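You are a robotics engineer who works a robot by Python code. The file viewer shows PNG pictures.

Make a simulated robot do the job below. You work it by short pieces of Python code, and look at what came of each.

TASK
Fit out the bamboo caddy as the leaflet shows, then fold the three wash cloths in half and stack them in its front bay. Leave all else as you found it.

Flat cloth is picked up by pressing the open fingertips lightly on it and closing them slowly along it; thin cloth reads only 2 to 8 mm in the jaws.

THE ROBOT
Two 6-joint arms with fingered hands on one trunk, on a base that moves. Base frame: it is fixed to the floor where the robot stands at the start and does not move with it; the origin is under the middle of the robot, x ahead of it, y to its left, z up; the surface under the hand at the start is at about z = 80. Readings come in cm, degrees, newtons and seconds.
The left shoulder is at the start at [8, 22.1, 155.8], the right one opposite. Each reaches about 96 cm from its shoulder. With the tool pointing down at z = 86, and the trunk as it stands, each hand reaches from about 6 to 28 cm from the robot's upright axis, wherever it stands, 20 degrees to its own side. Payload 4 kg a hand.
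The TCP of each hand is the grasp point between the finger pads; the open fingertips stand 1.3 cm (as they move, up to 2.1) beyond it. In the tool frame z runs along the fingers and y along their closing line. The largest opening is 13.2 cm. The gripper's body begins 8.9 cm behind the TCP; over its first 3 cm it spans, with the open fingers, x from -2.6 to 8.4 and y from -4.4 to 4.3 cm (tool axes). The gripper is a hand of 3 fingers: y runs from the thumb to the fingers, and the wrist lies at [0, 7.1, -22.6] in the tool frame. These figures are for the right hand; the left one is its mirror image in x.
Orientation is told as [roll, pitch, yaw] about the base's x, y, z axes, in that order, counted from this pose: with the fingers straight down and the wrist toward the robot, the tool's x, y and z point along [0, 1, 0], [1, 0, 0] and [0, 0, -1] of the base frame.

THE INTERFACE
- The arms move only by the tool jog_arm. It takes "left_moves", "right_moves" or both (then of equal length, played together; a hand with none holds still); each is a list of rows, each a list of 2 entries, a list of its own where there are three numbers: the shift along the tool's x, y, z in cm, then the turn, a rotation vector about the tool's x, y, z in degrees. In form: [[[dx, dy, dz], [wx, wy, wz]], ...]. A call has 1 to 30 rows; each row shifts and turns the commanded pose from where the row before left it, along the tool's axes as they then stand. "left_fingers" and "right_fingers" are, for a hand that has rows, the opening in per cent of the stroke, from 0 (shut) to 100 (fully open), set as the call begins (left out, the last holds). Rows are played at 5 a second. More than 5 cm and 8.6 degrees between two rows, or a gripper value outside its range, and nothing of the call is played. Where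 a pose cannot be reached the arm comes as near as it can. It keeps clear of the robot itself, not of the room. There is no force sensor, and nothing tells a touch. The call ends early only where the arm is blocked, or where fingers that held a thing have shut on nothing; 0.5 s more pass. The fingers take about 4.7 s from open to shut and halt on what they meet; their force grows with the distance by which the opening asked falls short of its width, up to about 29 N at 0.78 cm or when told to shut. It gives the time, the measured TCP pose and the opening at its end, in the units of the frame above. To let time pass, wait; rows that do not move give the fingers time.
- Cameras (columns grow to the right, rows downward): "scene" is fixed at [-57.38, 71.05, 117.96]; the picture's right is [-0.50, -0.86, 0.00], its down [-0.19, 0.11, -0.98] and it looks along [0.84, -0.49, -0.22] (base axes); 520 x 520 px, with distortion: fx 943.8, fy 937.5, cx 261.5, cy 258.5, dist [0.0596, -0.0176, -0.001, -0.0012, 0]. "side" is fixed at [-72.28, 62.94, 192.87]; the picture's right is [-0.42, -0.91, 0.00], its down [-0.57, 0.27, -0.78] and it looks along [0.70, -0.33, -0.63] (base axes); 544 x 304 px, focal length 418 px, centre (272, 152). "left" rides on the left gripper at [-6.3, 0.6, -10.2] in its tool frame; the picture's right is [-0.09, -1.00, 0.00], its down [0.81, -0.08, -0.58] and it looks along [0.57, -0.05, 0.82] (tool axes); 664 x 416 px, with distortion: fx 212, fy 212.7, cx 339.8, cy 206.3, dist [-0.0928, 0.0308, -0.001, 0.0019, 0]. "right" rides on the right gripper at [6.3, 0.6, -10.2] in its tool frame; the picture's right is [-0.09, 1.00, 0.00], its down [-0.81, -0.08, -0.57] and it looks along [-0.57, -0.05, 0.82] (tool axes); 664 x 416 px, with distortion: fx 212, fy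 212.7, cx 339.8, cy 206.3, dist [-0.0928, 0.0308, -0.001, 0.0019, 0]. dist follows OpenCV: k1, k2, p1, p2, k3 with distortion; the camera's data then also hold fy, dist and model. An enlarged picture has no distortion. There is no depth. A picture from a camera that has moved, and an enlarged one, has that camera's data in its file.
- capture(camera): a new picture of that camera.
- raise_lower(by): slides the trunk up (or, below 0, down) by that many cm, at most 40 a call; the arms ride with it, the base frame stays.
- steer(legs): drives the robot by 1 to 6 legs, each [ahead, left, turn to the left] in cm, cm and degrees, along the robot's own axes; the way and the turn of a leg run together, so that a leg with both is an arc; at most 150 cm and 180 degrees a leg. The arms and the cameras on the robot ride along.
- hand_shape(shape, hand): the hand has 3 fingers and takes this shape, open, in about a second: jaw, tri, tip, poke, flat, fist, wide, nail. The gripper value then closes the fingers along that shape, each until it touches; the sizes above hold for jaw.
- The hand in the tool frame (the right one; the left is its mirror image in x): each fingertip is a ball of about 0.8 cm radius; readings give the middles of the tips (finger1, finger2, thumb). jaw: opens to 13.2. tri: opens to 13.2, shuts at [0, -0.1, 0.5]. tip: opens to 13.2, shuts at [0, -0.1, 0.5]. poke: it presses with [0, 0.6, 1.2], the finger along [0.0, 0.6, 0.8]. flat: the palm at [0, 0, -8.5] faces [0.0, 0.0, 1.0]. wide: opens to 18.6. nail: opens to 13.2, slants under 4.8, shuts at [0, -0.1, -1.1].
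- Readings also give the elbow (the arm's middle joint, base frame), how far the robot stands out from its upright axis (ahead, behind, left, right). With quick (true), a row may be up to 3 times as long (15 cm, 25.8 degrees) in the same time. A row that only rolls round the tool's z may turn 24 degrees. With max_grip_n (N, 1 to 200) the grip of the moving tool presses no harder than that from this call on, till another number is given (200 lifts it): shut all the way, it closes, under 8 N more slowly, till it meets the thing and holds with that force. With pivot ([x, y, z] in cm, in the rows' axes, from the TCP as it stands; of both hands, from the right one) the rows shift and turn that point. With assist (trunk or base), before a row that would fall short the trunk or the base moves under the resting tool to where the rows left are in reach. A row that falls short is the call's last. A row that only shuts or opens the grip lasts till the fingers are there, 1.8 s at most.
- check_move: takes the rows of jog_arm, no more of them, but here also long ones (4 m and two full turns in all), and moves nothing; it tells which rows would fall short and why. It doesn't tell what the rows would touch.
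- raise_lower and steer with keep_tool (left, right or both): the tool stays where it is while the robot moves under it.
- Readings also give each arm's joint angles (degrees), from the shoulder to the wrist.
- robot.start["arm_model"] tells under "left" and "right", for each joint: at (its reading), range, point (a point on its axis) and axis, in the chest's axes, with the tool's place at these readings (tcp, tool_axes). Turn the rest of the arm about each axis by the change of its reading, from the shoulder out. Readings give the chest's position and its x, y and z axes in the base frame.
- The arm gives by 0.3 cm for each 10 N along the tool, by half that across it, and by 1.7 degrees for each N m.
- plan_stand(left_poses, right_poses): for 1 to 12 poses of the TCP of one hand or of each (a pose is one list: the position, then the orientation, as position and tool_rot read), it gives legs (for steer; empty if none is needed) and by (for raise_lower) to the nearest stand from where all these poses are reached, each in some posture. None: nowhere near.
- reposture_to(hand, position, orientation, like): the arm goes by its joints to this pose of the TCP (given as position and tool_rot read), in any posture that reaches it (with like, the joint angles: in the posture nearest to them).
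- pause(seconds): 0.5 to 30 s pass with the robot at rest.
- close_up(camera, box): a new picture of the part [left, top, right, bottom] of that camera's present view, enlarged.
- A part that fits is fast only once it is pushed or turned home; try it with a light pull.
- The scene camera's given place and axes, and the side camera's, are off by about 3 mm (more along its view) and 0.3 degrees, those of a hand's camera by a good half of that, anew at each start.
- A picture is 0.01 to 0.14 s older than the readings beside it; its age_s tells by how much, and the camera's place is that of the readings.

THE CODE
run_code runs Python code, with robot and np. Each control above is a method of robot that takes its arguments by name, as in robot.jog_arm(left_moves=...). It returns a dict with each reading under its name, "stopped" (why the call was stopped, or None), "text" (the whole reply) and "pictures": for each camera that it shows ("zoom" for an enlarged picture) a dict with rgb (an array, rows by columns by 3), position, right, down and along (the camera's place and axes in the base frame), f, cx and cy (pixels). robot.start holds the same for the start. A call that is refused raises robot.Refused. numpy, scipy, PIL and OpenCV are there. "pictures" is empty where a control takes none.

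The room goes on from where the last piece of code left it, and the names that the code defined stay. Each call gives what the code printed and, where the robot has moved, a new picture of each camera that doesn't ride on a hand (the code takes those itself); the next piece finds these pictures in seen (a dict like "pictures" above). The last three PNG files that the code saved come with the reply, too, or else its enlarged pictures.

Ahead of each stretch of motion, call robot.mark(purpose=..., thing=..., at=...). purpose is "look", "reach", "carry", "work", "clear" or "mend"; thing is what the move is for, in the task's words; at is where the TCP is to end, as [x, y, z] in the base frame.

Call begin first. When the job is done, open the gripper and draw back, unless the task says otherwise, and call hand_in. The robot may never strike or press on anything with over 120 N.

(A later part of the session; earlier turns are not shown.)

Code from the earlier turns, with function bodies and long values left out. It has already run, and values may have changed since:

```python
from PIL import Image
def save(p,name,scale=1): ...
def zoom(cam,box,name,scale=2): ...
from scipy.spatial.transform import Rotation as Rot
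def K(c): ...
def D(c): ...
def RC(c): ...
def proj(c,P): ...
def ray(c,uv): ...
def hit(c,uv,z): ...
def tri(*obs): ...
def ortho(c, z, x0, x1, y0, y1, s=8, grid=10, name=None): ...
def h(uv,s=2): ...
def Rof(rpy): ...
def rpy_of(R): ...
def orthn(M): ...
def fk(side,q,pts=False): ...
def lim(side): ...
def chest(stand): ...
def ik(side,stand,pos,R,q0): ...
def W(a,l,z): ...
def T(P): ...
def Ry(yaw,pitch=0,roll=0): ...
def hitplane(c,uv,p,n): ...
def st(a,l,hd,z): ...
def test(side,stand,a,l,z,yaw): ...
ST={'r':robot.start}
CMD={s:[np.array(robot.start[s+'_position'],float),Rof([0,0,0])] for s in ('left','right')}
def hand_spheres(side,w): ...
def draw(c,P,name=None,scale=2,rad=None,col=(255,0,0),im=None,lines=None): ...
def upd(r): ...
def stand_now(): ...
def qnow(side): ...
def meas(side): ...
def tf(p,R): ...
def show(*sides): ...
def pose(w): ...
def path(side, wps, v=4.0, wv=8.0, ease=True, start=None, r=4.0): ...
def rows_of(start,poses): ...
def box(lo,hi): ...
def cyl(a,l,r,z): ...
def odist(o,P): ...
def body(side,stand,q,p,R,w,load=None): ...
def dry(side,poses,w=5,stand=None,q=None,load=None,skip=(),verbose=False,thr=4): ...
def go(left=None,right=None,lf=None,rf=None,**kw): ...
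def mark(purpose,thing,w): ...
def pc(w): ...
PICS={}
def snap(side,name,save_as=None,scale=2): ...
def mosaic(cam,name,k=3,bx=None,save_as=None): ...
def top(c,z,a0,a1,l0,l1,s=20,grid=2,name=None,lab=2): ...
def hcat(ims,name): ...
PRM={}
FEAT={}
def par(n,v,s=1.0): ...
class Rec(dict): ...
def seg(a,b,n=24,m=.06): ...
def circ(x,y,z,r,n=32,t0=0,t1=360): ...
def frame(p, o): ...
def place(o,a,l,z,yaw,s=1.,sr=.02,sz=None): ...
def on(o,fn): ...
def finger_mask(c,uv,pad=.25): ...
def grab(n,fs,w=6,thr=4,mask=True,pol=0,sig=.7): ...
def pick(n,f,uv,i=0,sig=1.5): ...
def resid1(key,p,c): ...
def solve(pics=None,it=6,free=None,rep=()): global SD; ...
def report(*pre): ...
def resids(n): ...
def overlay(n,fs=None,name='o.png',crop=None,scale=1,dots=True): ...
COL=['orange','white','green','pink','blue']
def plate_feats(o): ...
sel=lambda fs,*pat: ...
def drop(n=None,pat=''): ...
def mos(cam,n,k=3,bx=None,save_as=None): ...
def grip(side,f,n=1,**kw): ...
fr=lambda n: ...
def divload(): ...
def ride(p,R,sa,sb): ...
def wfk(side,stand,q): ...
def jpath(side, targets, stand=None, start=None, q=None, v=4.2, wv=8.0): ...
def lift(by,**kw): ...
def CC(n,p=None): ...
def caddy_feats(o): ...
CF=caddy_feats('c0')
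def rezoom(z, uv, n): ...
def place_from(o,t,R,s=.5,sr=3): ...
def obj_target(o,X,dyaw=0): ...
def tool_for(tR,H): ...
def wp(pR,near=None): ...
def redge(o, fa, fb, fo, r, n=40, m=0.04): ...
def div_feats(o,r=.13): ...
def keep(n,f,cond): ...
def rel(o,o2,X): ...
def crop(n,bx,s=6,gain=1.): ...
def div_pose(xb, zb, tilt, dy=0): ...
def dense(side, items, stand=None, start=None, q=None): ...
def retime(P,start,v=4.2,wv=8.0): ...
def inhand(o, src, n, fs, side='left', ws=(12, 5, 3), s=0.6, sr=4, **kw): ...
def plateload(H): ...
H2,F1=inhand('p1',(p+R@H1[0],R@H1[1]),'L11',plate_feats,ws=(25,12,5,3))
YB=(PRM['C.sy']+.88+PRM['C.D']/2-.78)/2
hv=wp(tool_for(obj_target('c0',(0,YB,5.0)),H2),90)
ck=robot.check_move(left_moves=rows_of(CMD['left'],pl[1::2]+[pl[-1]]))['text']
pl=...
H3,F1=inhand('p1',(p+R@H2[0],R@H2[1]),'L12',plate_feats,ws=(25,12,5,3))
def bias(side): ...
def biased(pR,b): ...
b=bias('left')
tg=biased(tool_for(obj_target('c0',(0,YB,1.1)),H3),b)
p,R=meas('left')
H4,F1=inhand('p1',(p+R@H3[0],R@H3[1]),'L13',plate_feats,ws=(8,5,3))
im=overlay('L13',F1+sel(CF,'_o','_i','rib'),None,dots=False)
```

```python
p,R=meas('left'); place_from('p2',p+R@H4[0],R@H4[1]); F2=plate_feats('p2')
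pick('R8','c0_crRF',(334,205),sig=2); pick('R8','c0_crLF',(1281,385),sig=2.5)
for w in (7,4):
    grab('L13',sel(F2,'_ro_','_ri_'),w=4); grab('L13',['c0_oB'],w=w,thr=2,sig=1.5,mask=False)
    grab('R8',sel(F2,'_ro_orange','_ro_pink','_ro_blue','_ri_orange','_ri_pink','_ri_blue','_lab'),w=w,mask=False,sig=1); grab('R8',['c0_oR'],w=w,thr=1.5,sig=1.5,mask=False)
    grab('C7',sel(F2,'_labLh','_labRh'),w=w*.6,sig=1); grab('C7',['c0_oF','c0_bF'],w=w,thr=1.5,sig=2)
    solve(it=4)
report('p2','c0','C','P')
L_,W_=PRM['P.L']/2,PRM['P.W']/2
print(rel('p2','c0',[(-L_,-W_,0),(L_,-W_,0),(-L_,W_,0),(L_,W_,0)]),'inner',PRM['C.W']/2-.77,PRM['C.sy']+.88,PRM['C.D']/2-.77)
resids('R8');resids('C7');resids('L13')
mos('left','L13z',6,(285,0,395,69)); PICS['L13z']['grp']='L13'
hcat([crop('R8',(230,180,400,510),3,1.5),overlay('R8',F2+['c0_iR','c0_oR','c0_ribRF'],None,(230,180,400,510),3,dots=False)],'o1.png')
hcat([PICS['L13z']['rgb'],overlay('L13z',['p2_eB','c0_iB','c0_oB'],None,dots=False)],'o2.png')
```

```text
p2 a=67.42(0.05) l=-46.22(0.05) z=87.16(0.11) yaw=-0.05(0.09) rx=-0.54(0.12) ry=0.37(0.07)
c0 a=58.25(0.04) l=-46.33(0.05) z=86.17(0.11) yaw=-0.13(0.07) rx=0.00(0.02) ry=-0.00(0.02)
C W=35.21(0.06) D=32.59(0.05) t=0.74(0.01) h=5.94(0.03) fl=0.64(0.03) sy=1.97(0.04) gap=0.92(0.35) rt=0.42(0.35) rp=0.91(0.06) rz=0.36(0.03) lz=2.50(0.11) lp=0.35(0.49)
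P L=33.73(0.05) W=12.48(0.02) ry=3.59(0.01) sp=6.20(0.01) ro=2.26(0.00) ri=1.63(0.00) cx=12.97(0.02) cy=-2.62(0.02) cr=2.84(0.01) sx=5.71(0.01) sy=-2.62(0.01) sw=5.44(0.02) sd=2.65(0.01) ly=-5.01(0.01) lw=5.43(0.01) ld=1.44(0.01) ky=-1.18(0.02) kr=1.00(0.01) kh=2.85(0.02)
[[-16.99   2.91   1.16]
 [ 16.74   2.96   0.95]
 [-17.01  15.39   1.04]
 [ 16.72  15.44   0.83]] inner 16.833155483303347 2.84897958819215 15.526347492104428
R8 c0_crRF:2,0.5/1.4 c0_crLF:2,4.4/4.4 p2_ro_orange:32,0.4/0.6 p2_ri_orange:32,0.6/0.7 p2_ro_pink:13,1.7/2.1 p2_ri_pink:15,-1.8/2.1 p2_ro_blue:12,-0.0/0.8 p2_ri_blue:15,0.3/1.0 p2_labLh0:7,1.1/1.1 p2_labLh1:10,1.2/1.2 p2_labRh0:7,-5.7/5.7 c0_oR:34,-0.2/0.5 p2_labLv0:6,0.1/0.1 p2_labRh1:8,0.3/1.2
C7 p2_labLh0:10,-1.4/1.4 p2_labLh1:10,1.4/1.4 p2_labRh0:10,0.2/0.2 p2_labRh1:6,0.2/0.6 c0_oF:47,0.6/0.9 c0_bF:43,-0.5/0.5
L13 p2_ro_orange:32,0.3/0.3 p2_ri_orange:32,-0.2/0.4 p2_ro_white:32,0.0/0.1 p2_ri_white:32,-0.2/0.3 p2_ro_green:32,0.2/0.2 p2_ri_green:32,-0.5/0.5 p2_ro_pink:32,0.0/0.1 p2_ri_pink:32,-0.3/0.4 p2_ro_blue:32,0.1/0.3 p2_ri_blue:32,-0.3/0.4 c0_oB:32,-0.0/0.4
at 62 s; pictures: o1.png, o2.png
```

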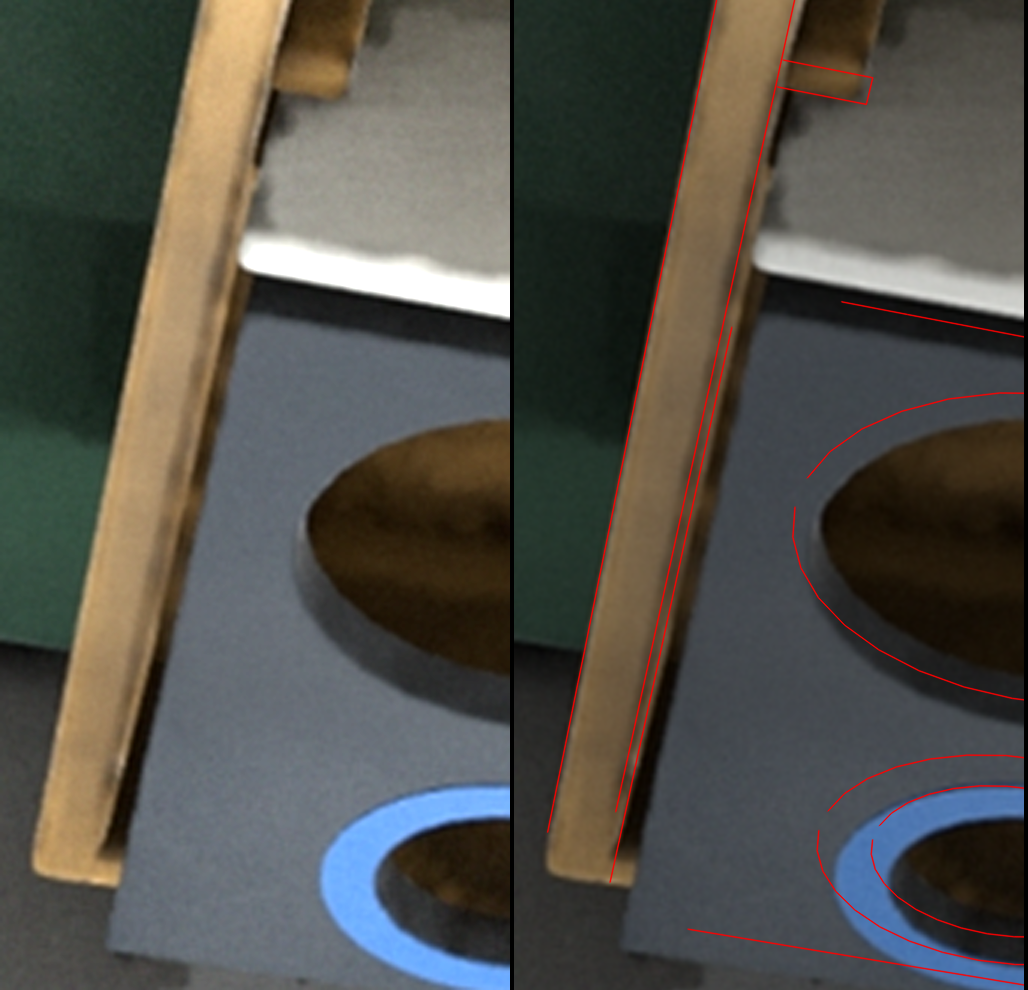

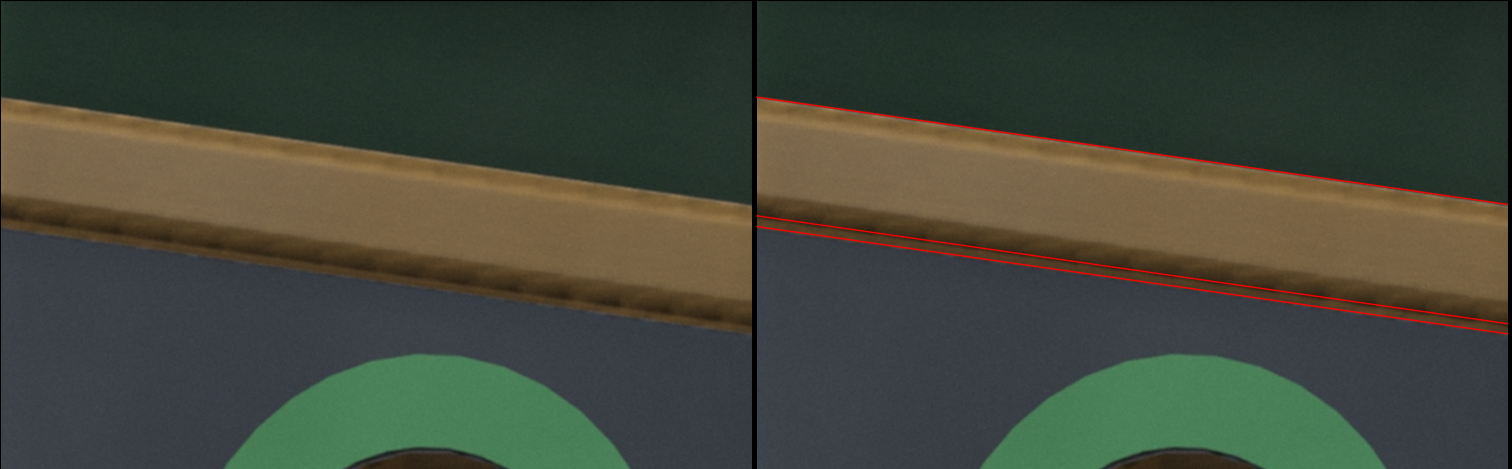

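```python
drop('R8','p2_'); drop('C7','p2_')
def ringc(o):
    for i,cn in enumerate(COL): FEAT[o+'_c_'+cn]=on(o,lambda p,i=i: np.array([[(i-2)*p['P.sp'],p['P.ry'],0]]))
    for s,sn in ((-1,'L'),(1,'R')):
        for t,tn in ((-1,'F'),(1,'B')): FEAT[o+'_k'+tn+sn]=on(o,lambda p,s=s,t=t: np.array([[s*p['P.L']/2,t*p['P.W']/2,0]]))
ringc('p2')
for f,uv in (('c_blue',(401,476)),('c_pink',(571,502.5)),('c_orange',(1040,575.5)),('kBR',(265.5,495.5)),('kBL',(1111,622)),('kFL',(1283,456)),('kFR',(312,284))): pick('R8','p2_'+f,uv,sig=1.5)
pick('C7','p2_kFR',(663,337),sig=1.5)
solve(it=8)
for w in (4,3):
    grab('R8',sel(F2,'_ro_orange','_ro_pink','_ro_blue','_lab','_eR','_eL'),w=w,thr=2,mask=False,sig=1)
    grab('C7',sel(F2,'_labLh','_labRh','_eR'),w=w,sig=1.5); keep('C7','p2_eR',lambda u,v:u>390)
    solve(it=4)
report('p2','c0','C','P','left','right','scene','R8','L13')
L_,W_=PRM['P.L']/2,PRM['P.W']/2
print(rel('p2','c0',[(-L_,-W_,0),(L_,-W_,0),(-L_,W_,0),(L_,W_,0)]),'inner',PRM['C.W']/2-.77,PRM['C.sy']+.88,PRM['C.D']/2-.77)
resids('R8');resids('C7');resids('L13')
overlay('R8',F2+['c0_iR','c0_oR','c0_ribRF','c0_ribLF','c0_oL','c0_oB'],'o1.png',dots=False); overlay('C7',F2+['c0_oF','c0_oR','c0_ribRF','c0_ribRB','c0_oL'],'o2.png',(100,280,800,700),2,dots=False)
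```

```text
p2 a=67.50(0.05) l=-46.24(0.05) z=87.25(0.11) yaw=-0.16(0.08) rx=-0.17(0.11) ry=0.15(0.06)
c0 a=58.25(0.04) l=-46.44(0.05) z=86.00(0.11) yaw=-0.23(0.07) rx=0.00(0.02) ry=0.01(0.02)
C W=35.44(0.06) D=32.80(0.05) t=0.75(0.01) h=5.96(0.03) fl=0.63(0.03) sy=1.96(0.03) gap=0.93(0.35) rt=0.43(0.35) rp=0.90(0.06) rz=0.35(0.03) lz=2.51(0.11) lp=0.35(0.49)
P L=33.65(0.05) W=12.45(0.02) ry=3.59(0.01) sp=6.19(0.01) ro=2.25(0.00) ri=1.62(0.00) cx=12.94(0.02) cy=-2.61(0.02) cr=2.83(0.01) sx=5.69(0.01) sy=-2.61(0.01) sw=5.42(0.02) sd=2.65(0.01) ly=-4.99(0.01) lw=5.42(0.01) ld=1.43(0.01) ky=-1.17(0.02) kr=0.99(0.01) kh=2.84(0.02)
left 0=0.13(0.03) 1=0.01(0.07) 2=-0.14(0.09) 3=0.06(0.05) 4=-0.10(0.06) 5=0.12(0.06)
right 0=-0.06(0.08) 1=-0.14(0.09) 2=-0.06(0.10) 3=0.03(0.08) 4=0.11(0.08) 5=-0.16(0.08)
scene 0=0.12(0.20) 1=0.33(0.16) 2=-0.58(0.30) 3=0.28(0.05) 4=0.12(0.08) 5=0.11(0.07)
R8 0=-0.01(0.05) 1=-0.02(0.05) 2=0.02(0.05) 3=-0.03(0.07) 4=-0.05(0.07) 5=-0.06(0.07)
L13 0=-0.04(0.05) 1=-0.01(0.05) 2=-0.04(0.04) 3=0.03(0.09) 4=-0.01(0.07) 5=0.01(0.07)
[[-17.05   3.     1.31]
 [ 16.6    3.04   1.22]
 [-17.07  15.45   1.27]
 [ 16.58  15.5    1.19]] inner 16.951737537106325 2.841742108300347 15.63228971409875
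R8 c0_crRF:2,0.8/2.4 c0_crLF:2,-0.7/1.2 c0_oR:34,-0.2/0.2 p2_c_blue:2,0.5/0.9 p2_c_pink:2,0.5/0.8 p2_c_orange:2,0.1/1.0 p2_kBR:2,0.2/1.1 p2_kBL:2,0.5/1.3 p2_kFL:2,2.1/2.1 p2_kFR:2,0.5/1.2 p2_ro_orange:32,0.0/0.3 p2_ro_pink:32,0.1/0.2 p2_ro_blue:32,0.1/0.3 p2_eL:24,-0.2/0.2 p2_labLh0:10,0.1/0.1 p2_labLv0:6,-0.1/0.1 p2_labLh1:10,0.1/0.1 p2_labLv1:6,0.1/0.1 p2_eR:24,-0.7/0.7 p2_labRh0:10,0.2/0.2 p2_labRv0:6,-0.1/0.1 p2_labRh1:10,-0.0/0.1 p2_labRv1:6,0.5/0.5
C7 c0_oF:47,0.8/0.8 c0_bF:43,-0.5/0.5 p2_kFR:2,-0.9/0.9 p2_labLh0:10,0.1/0.1 p2_labLh1:10,-0.0/0.0 p2_eR:16,0.6/0.6 p2_labRh0:10,0.3/0.3 p2_labRh1:10,0.2/0.2
L13 p2_ro_orange:32,0.1/0.1 p2_ri_orange:32,-0.2/0.3 p2_ro_white:32,-0.1/0.1 p2_ri_white:32,-0.2/0.3 p2_ro_green:32,0.2/0.2 p2_ri_green:32,-0.5/0.5 p2_ro_pink:32,-0.0/0.1 p2_ri_pink:32,-0.3/0.4 p2_ro_blue:32,0.1/0.2 p2_ri_blue:32,-0.2/0.3 c0_oB:32,0.1/0.2
at 62 s; pictures: o1.png, o2.png
```

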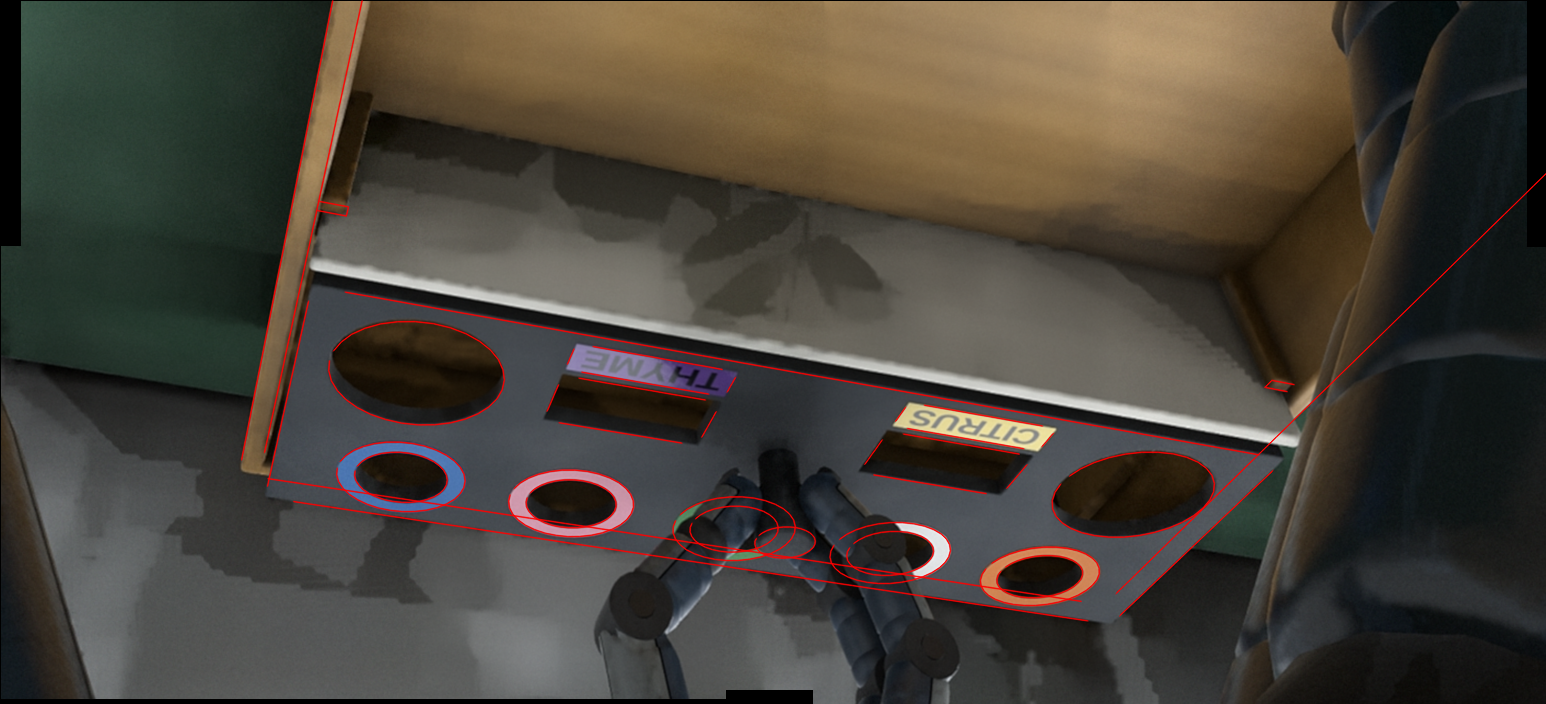

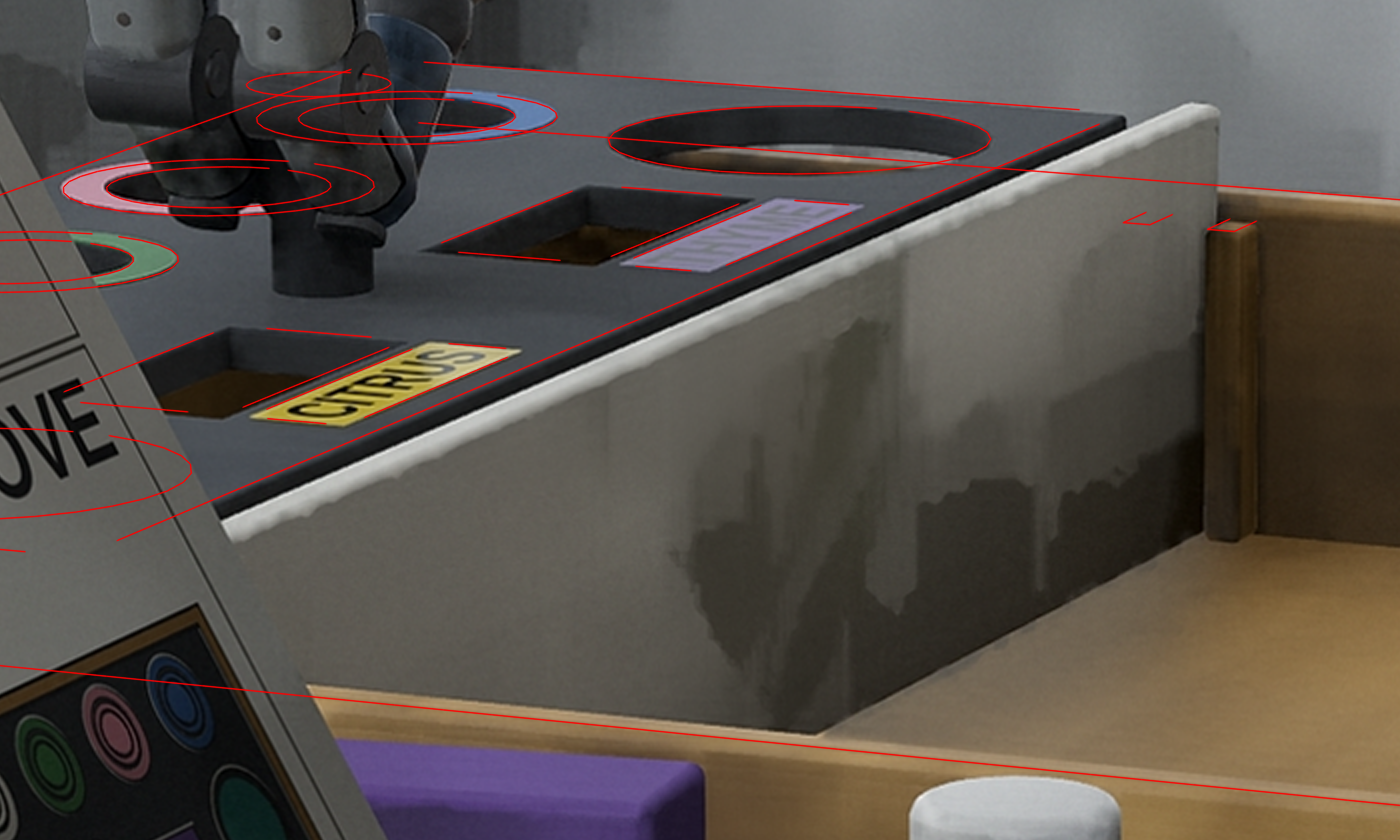

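```python
t,Rd=frame(PRM,'p2'); p,R=CMD['left']; PHc=(R.T@(t-p),R.T@Rd); tc,Rc_=frame(PRM,'c0')
def pl_pose(x,z,tilt,y=9.24): return tool_for((tc+Rc_@np.array([x,y,z]),Rc_@Rot.from_euler('y',tilt,degrees=True).as_matrix()),PHc)
go(left=[pl_pose(-.2,1.1,.7),pl_pose(-.18,.8,1.2),pl_pose(-.16,.5,1.2),pl_pose(-.07,.45,1.2),pl_pose(-.06,.25,.9),pl_pose(-.06,-.1,.4),pl_pose(-.07,-.6,0)]); show('left')
mos('left','L14',3,(0,0,664,330)); mos('right','R9',6,(240,225,480,335),'m1.png'); p,R=meas('left')
H5,F1=inhand('p1',(p+R@H4[0],R@H4[1]),'L14',plate_feats,ws=(12,5,3)); print(H5)
print(rel('p1','c0',[(-L_,-W_,0),(L_,-W_,0),(-L_,W_,0),(L_,W_,0)]))
im=PICS['L14']['rgb']; Image.fromarray(im).resize((1800,int(1800*im.shape[0]/im.shape[1])),Image.LANCZOS).save('o1.png')
```

```text
left meas [ 66.43 -46.66  87.57  91.1   -4.9   -1.7 ] cmd [ 66.42 -46.66  87.63  90.9   -4.69  -1.42] w 1.31 q [-25.5  34.   46.6  30.9 -60.5 115.4]
t 63.8 stopped None stand [  6.92 -28.45 149.02] -10.2
p1 a=67.49(0.00) l=-46.41(0.00) z=85.39(0.01) yaw=-0.16(0.01) rx=0.49(0.20) ry=-0.10(0.03)
(array([-1.  ,  0.04,  2.22]), array([[ 0.02, -1.  , -0.02],
       [-1.  , -0.02,  0.09],
       [-0.09,  0.02, -1.  ]]))
[[-16.88   2.99  -0.69]
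 [ 16.77   3.03  -0.63]
 [-16.9   15.44  -0.59]
 [ 16.75  15.48  -0.52]]
at 64 s; pictures: scene, side, m1.png, o1.png
```

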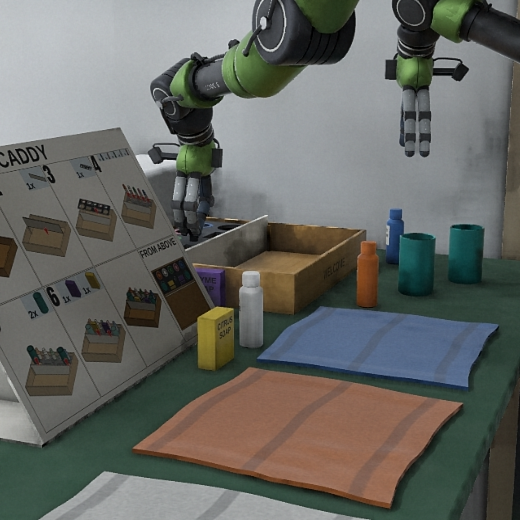

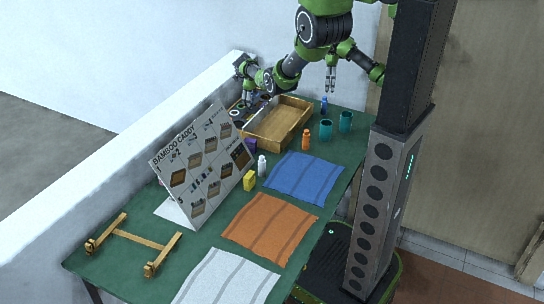

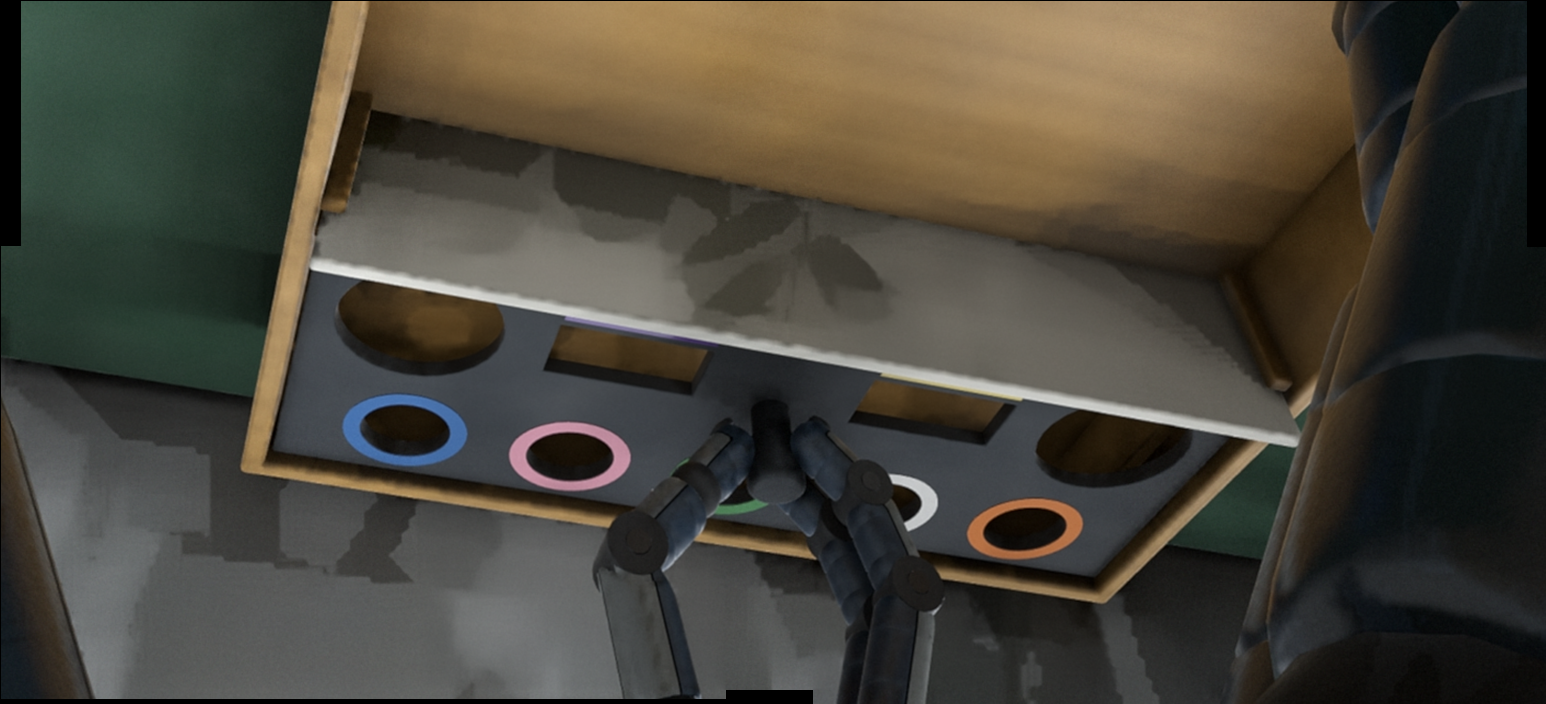

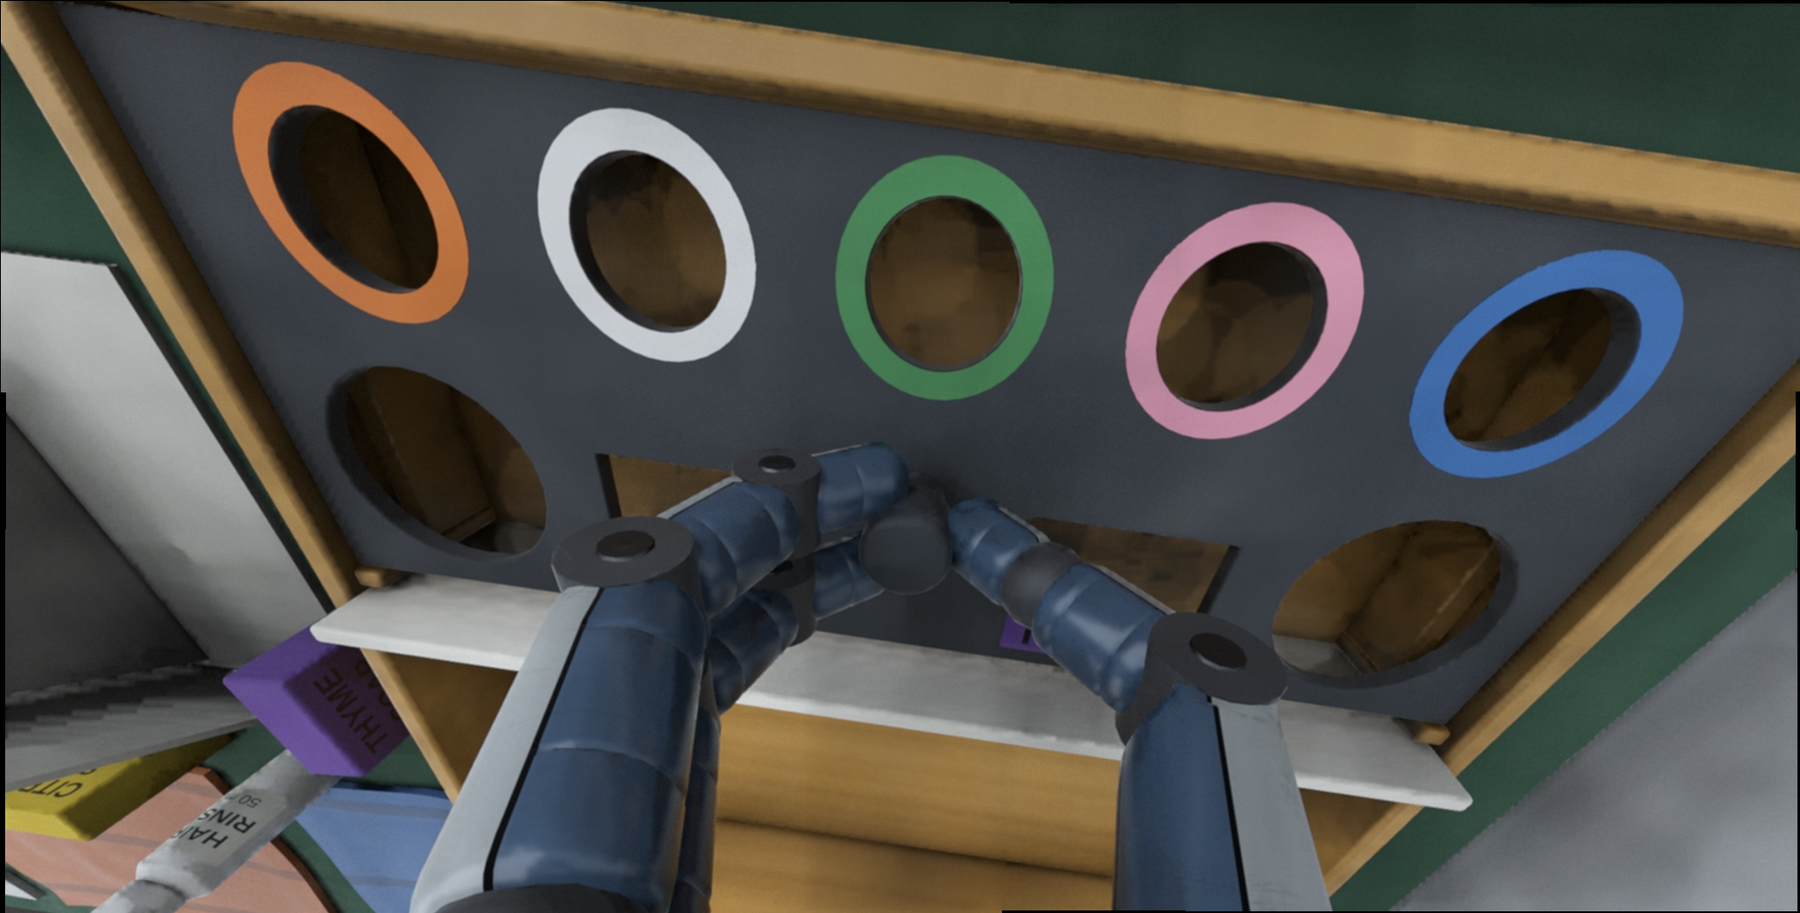

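```python
go(left=[pl_pose(-.05,z,.05) for z in (-1.0,-1.5,-1.9,-2.2,-2.3)]); show('left')
mos('left','L15',3,(0,0,664,330)); mos('right','R10',6,(240,225,480,335),'m1.png'); p,R=meas('left')
H6,F1=inhand('p1',(p+R@H5[0],R@H5[1]),'L15',plate_feats,ws=(12,5,3)); print(H6)
print(rel('p1','c0',[(-L_,-W_,0),(L_,-W_,0),(-L_,W_,0),(L_,W_,0)]))
im=PICS['L15']['rgb']; Image.fromarray(im).resize((1500,int(1500*im.shape[0]/im.shape[1])),Image.LANCZOS).save('o1.png')
```

```text
left meas [ 66.52 -46.78  86.16  91.1   -4.9   -1.7 ] cmd [ 66.42 -46.68  85.93  90.9   -4.74  -1.42] w 1.31 q [-25.5  35.9  40.7  32.2 -57.1 112.9]
t 65.1 stopped None stand [  6.81 -28.42 149.03] -10.2
p1 a=67.55(0.00) l=-46.53(0.00) z=84.02(0.01) yaw=-0.20(0.01) rx=0.01(0.20) ry=0.08(0.03)
(array([-0.98,  0.05,  2.18]), array([[ 0.02, -1.  , -0.03],
       [-1.  , -0.02,  0.08],
       [-0.08,  0.03, -1.  ]]))
[[-16.77   3.07  -1.96]
 [ 16.88   3.08  -2.  ]
 [-16.78  15.52  -1.96]
 [ 16.87  15.53  -2.  ]]
at 65 s; pictures: scene, side, m1.png, o1.png
```

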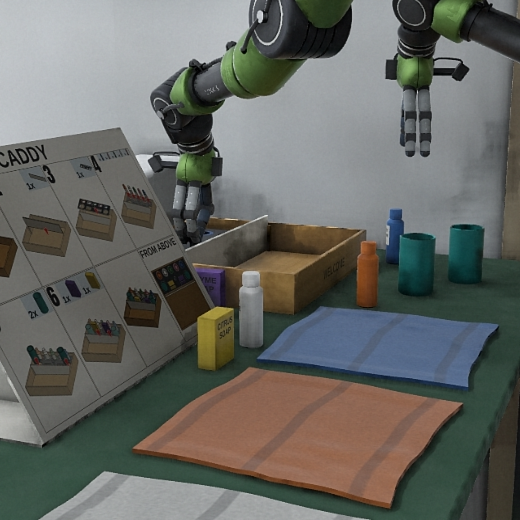

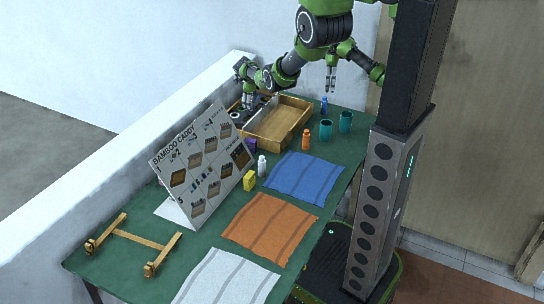

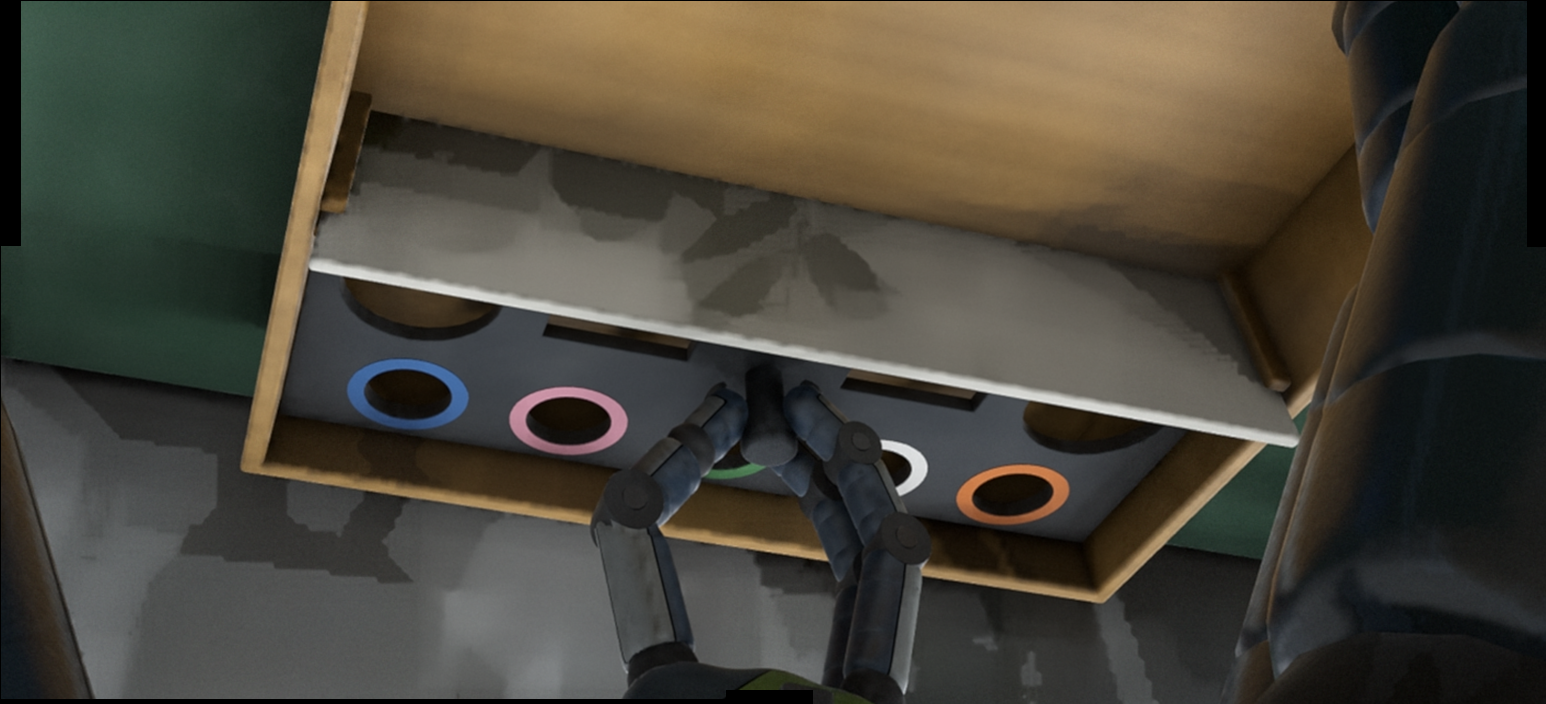

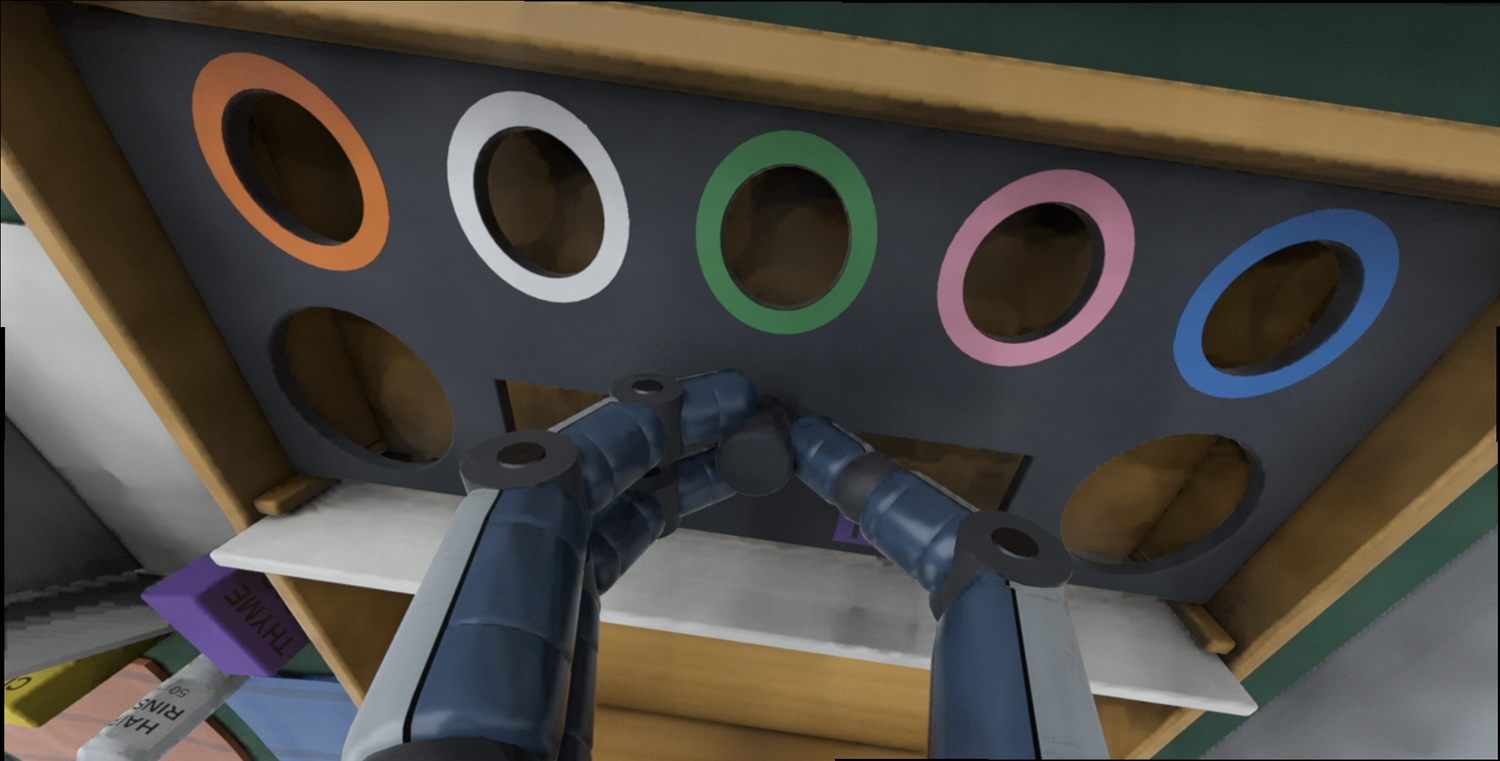

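```python
place_from('p3',*frame(PRM,'p1'),s=.3,sr=.1); F3=plate_feats('p3'); ringc('p3'); par('p3.rx',0,.1); par('p3.ry',0,.1)
grab('L15',sel(F3,'_ro_','_ri_'),w=5); grab('L15',['c0_oB'],w=6,thr=2,sig=1.5,mask=False)
grab('R10',sel(F3,'_ro_orange','_ro_pink','_ro_blue'),w=7,mask=False,sig=1); grab('R10',['c0_oR'],w=6,thr=1.5,sig=1.5,mask=False); pick('R10','c0_crRF',(334,205),sig=2); pick('R10','c0_crLF',(1281,385),sig=2.5)
def cyl_feats(o,parts):
    # parts: name -> (radius param, z0 fn, z1 fn); silhouettes, and arcs at the ends
    out=[]
    def sil(rn,z0,z1,sg):
        def f(p,c):
            t,R=frame(p,o); X=seg((0,0,z0(p)),(0,0,z1(p)),14,.08)@R.T+t; e=R[:,2]; v=c['position']-X; v=v-np.outer(v@e,e); d=np.linalg.norm(v,axis=1)[:,None]; v=v/d; s=p[rn]/d
            return X+p[rn]*(v*s+sg*np.cross(e,v)*np.sqrt(1-s*s))
        return f
    def arc(rn,zf,near,dr=0,half=75):
        def f(p,c):
            t,R=frame(p,o); v=R.T@(c['position']-t); a=np.degrees(np.arctan2(v[1],v[0]))+(0 if near else 180)
            return circ(0,0,zf(p),p[rn]+dr,16,a-half,a+half+10)@R.T+t
        return f
    for nm,(rn,z0,z1,bev) in parts.items():
        for sg,sn in ((1,'a'),(-1,'b')): FEAT[f'{o}_{nm}s{sn}']=sil(rn,z0,z1,sg)
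        FEAT[f'{o}_{nm}far']=arc(rn,lambda p,z1=z1,bev=bev:z1(p)-bev,False,-bev); FEAT[f'{o}_{nm}near']=arc(rn,lambda p,z1=z1,bev=bev:z1(p)-bev,True,-bev); FEAT[f'{o}_{nm}bot']=arc(rn,lambda p,z0=z0,bev=bev:z0(p)+bev,True,-bev)
        FEAT[f'{o}_{nm}c']=on(o,lambda p,z1=z1: np.array([[0,0,z1(p)]]))
        out+=[f'{o}_{nm}{x}' for x in ('sa','sb','far','near','bot')]
    return out
for k,v in dict(rb=1.45,rc=1.1,H=9.4,hc=1.8,hb=7.0).items(): par('B.'+k,v,.4)
for k,v in dict(r=2.62,H=8.9).items(): par('U.'+k,v,.4)
def bottle_feats(o): return cyl_feats(o,{'body':('B.rb',lambda p:0,lambda p:p['B.hb'],.04),'cap':('B.rc',lambda p:p['B.H']-p['B.hc'],lambda p:p['B.H'],.04)})
def cup_feats(o): return cyl_feats(o,{'u':('U.r',lambda p:0,lambda p:p['U.H'],.03)})
BF={}
for cn,(a,l) in dict(blue=(37.2,-65.6),orange=(33.9,-37.8),white=(42.3,-14.2),pink=(74.2,8.3),green=(73.7,-14)).items():
    place(cn,a,l,80.05,0,sz=.06); BF[cn]=bottle_feats(cn)
for cn,(a,l) in dict(cup1=(29.2,-48.2),cup2=(23.4,-58.2)).items():
    place(cn,a,l,80.05,0,sz=.06); BF[cn]=cup_feats(cn)
pick('R1','blue_capc',(761,437),sig=2);pick('R2','blue_capc',(294,107),sig=3);pick('S0','blue_capc',(1099,348),sig=2)
pick('L6','orange_capc',(390,462),sig=2);pick('S0','orange_capc',(1027,483),sig=2);pick('C7','orange_capc',(1312,496),sig=3)
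pick('S0','white_capc',(847,587),sig=2);pick('C7','white_capc',(607,679),sig=3);pick('R1','white_capc',(1585,751),sig=2)
pick('L8','pink_capc',(1087,979),sig=2);pick('L0','pink_capc',(54,78),sig=4)
FEAT['green_base']=on('green',lambda p: np.array([[0,0,0.]])); pick('L6','green_base',(1392,103),sig=6); pick('R1','green_base',(1226,907),sig=4); pick('L8','green_base',(975,1013),sig=4)
pick('R1','cup1_uc',(1213,363),sig=2);pick('L6','cup1_uc',(341,627),sig=2);pick('S0','cup1_uc',(1104,448),sig=2)
pick('R1','cup2_uc',(1043,111),sig=2);pick('L6','cup2_uc',(283,750),sig=2);pick('S0','cup2_uc',(1186,415),sig=2)
solve(it=5); report(*BF,'B','U','p3','c0')
allB=sum(BF.values(),[])
overlay('R1',allB,'o1.png',(700,0,1700,800),1.5); overlay('L6',allB,'o2.png',(200,0,1700,800),1); overlay('C0',allB,'o3.png',(560,400,1500,950),1.6)
```

```text
blue a=37.21(0.09) l=-65.94(0.08) z=80.05(0.06) yaw=0.00(3.00) rx=-0.00(0.02) ry=0.00(0.02)
orange a=33.81(0.08) l=-37.50(0.10) z=80.04(0.05) yaw=-0.00(3.00) rx=0.00(0.02) ry=-0.00(0.02)
white a=42.14(0.08) l=-13.79(0.12) z=80.08(0.05) yaw=0.00(3.00) rx=0.00(0.02) ry=-0.00(0.02)
pink a=74.16(0.09) l=8.27(0.08) z=80.04(0.06) yaw=0.00(3.00) rx=0.00(0.02) ry=0.00(0.02)
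green a=73.82(0.21) l=-14.60(0.17) z=80.05(0.06) yaw=0.00(3.00) rx=0.00(0.02) ry=0.00(0.02)
cup1 a=28.97(0.08) l=-47.79(0.10) z=80.05(0.06) yaw=-0.00(3.00) rx=0.00(0.02) ry=-0.00(0.02)
cup2 a=23.35(0.08) l=-58.12(0.09) z=80.05(0.06) yaw=0.00(3.00) rx=0.00(0.02) ry=-0.00(0.02)
B rb=1.45(0.00) rc=1.10(0.00) H=9.46(0.10) hc=1.80(0.00) hb=7.00(0.00)
U r=2.62(0.00) H=8.73(0.13)
p3 a=67.56(0.04) l=-46.50(0.05) z=84.06(0.10) yaw=-0.19(0.09) rx=-0.01(0.09) ry=0.02(0.07)
c0 a=58.25(0.04) l=-46.46(0.04) z=86.00(0.09) yaw=-0.24(0.07) rx=0.00(0.02) ry=0.01(0.02)
at 65 s; pictures: o1.png, o2.png, o3.png
```

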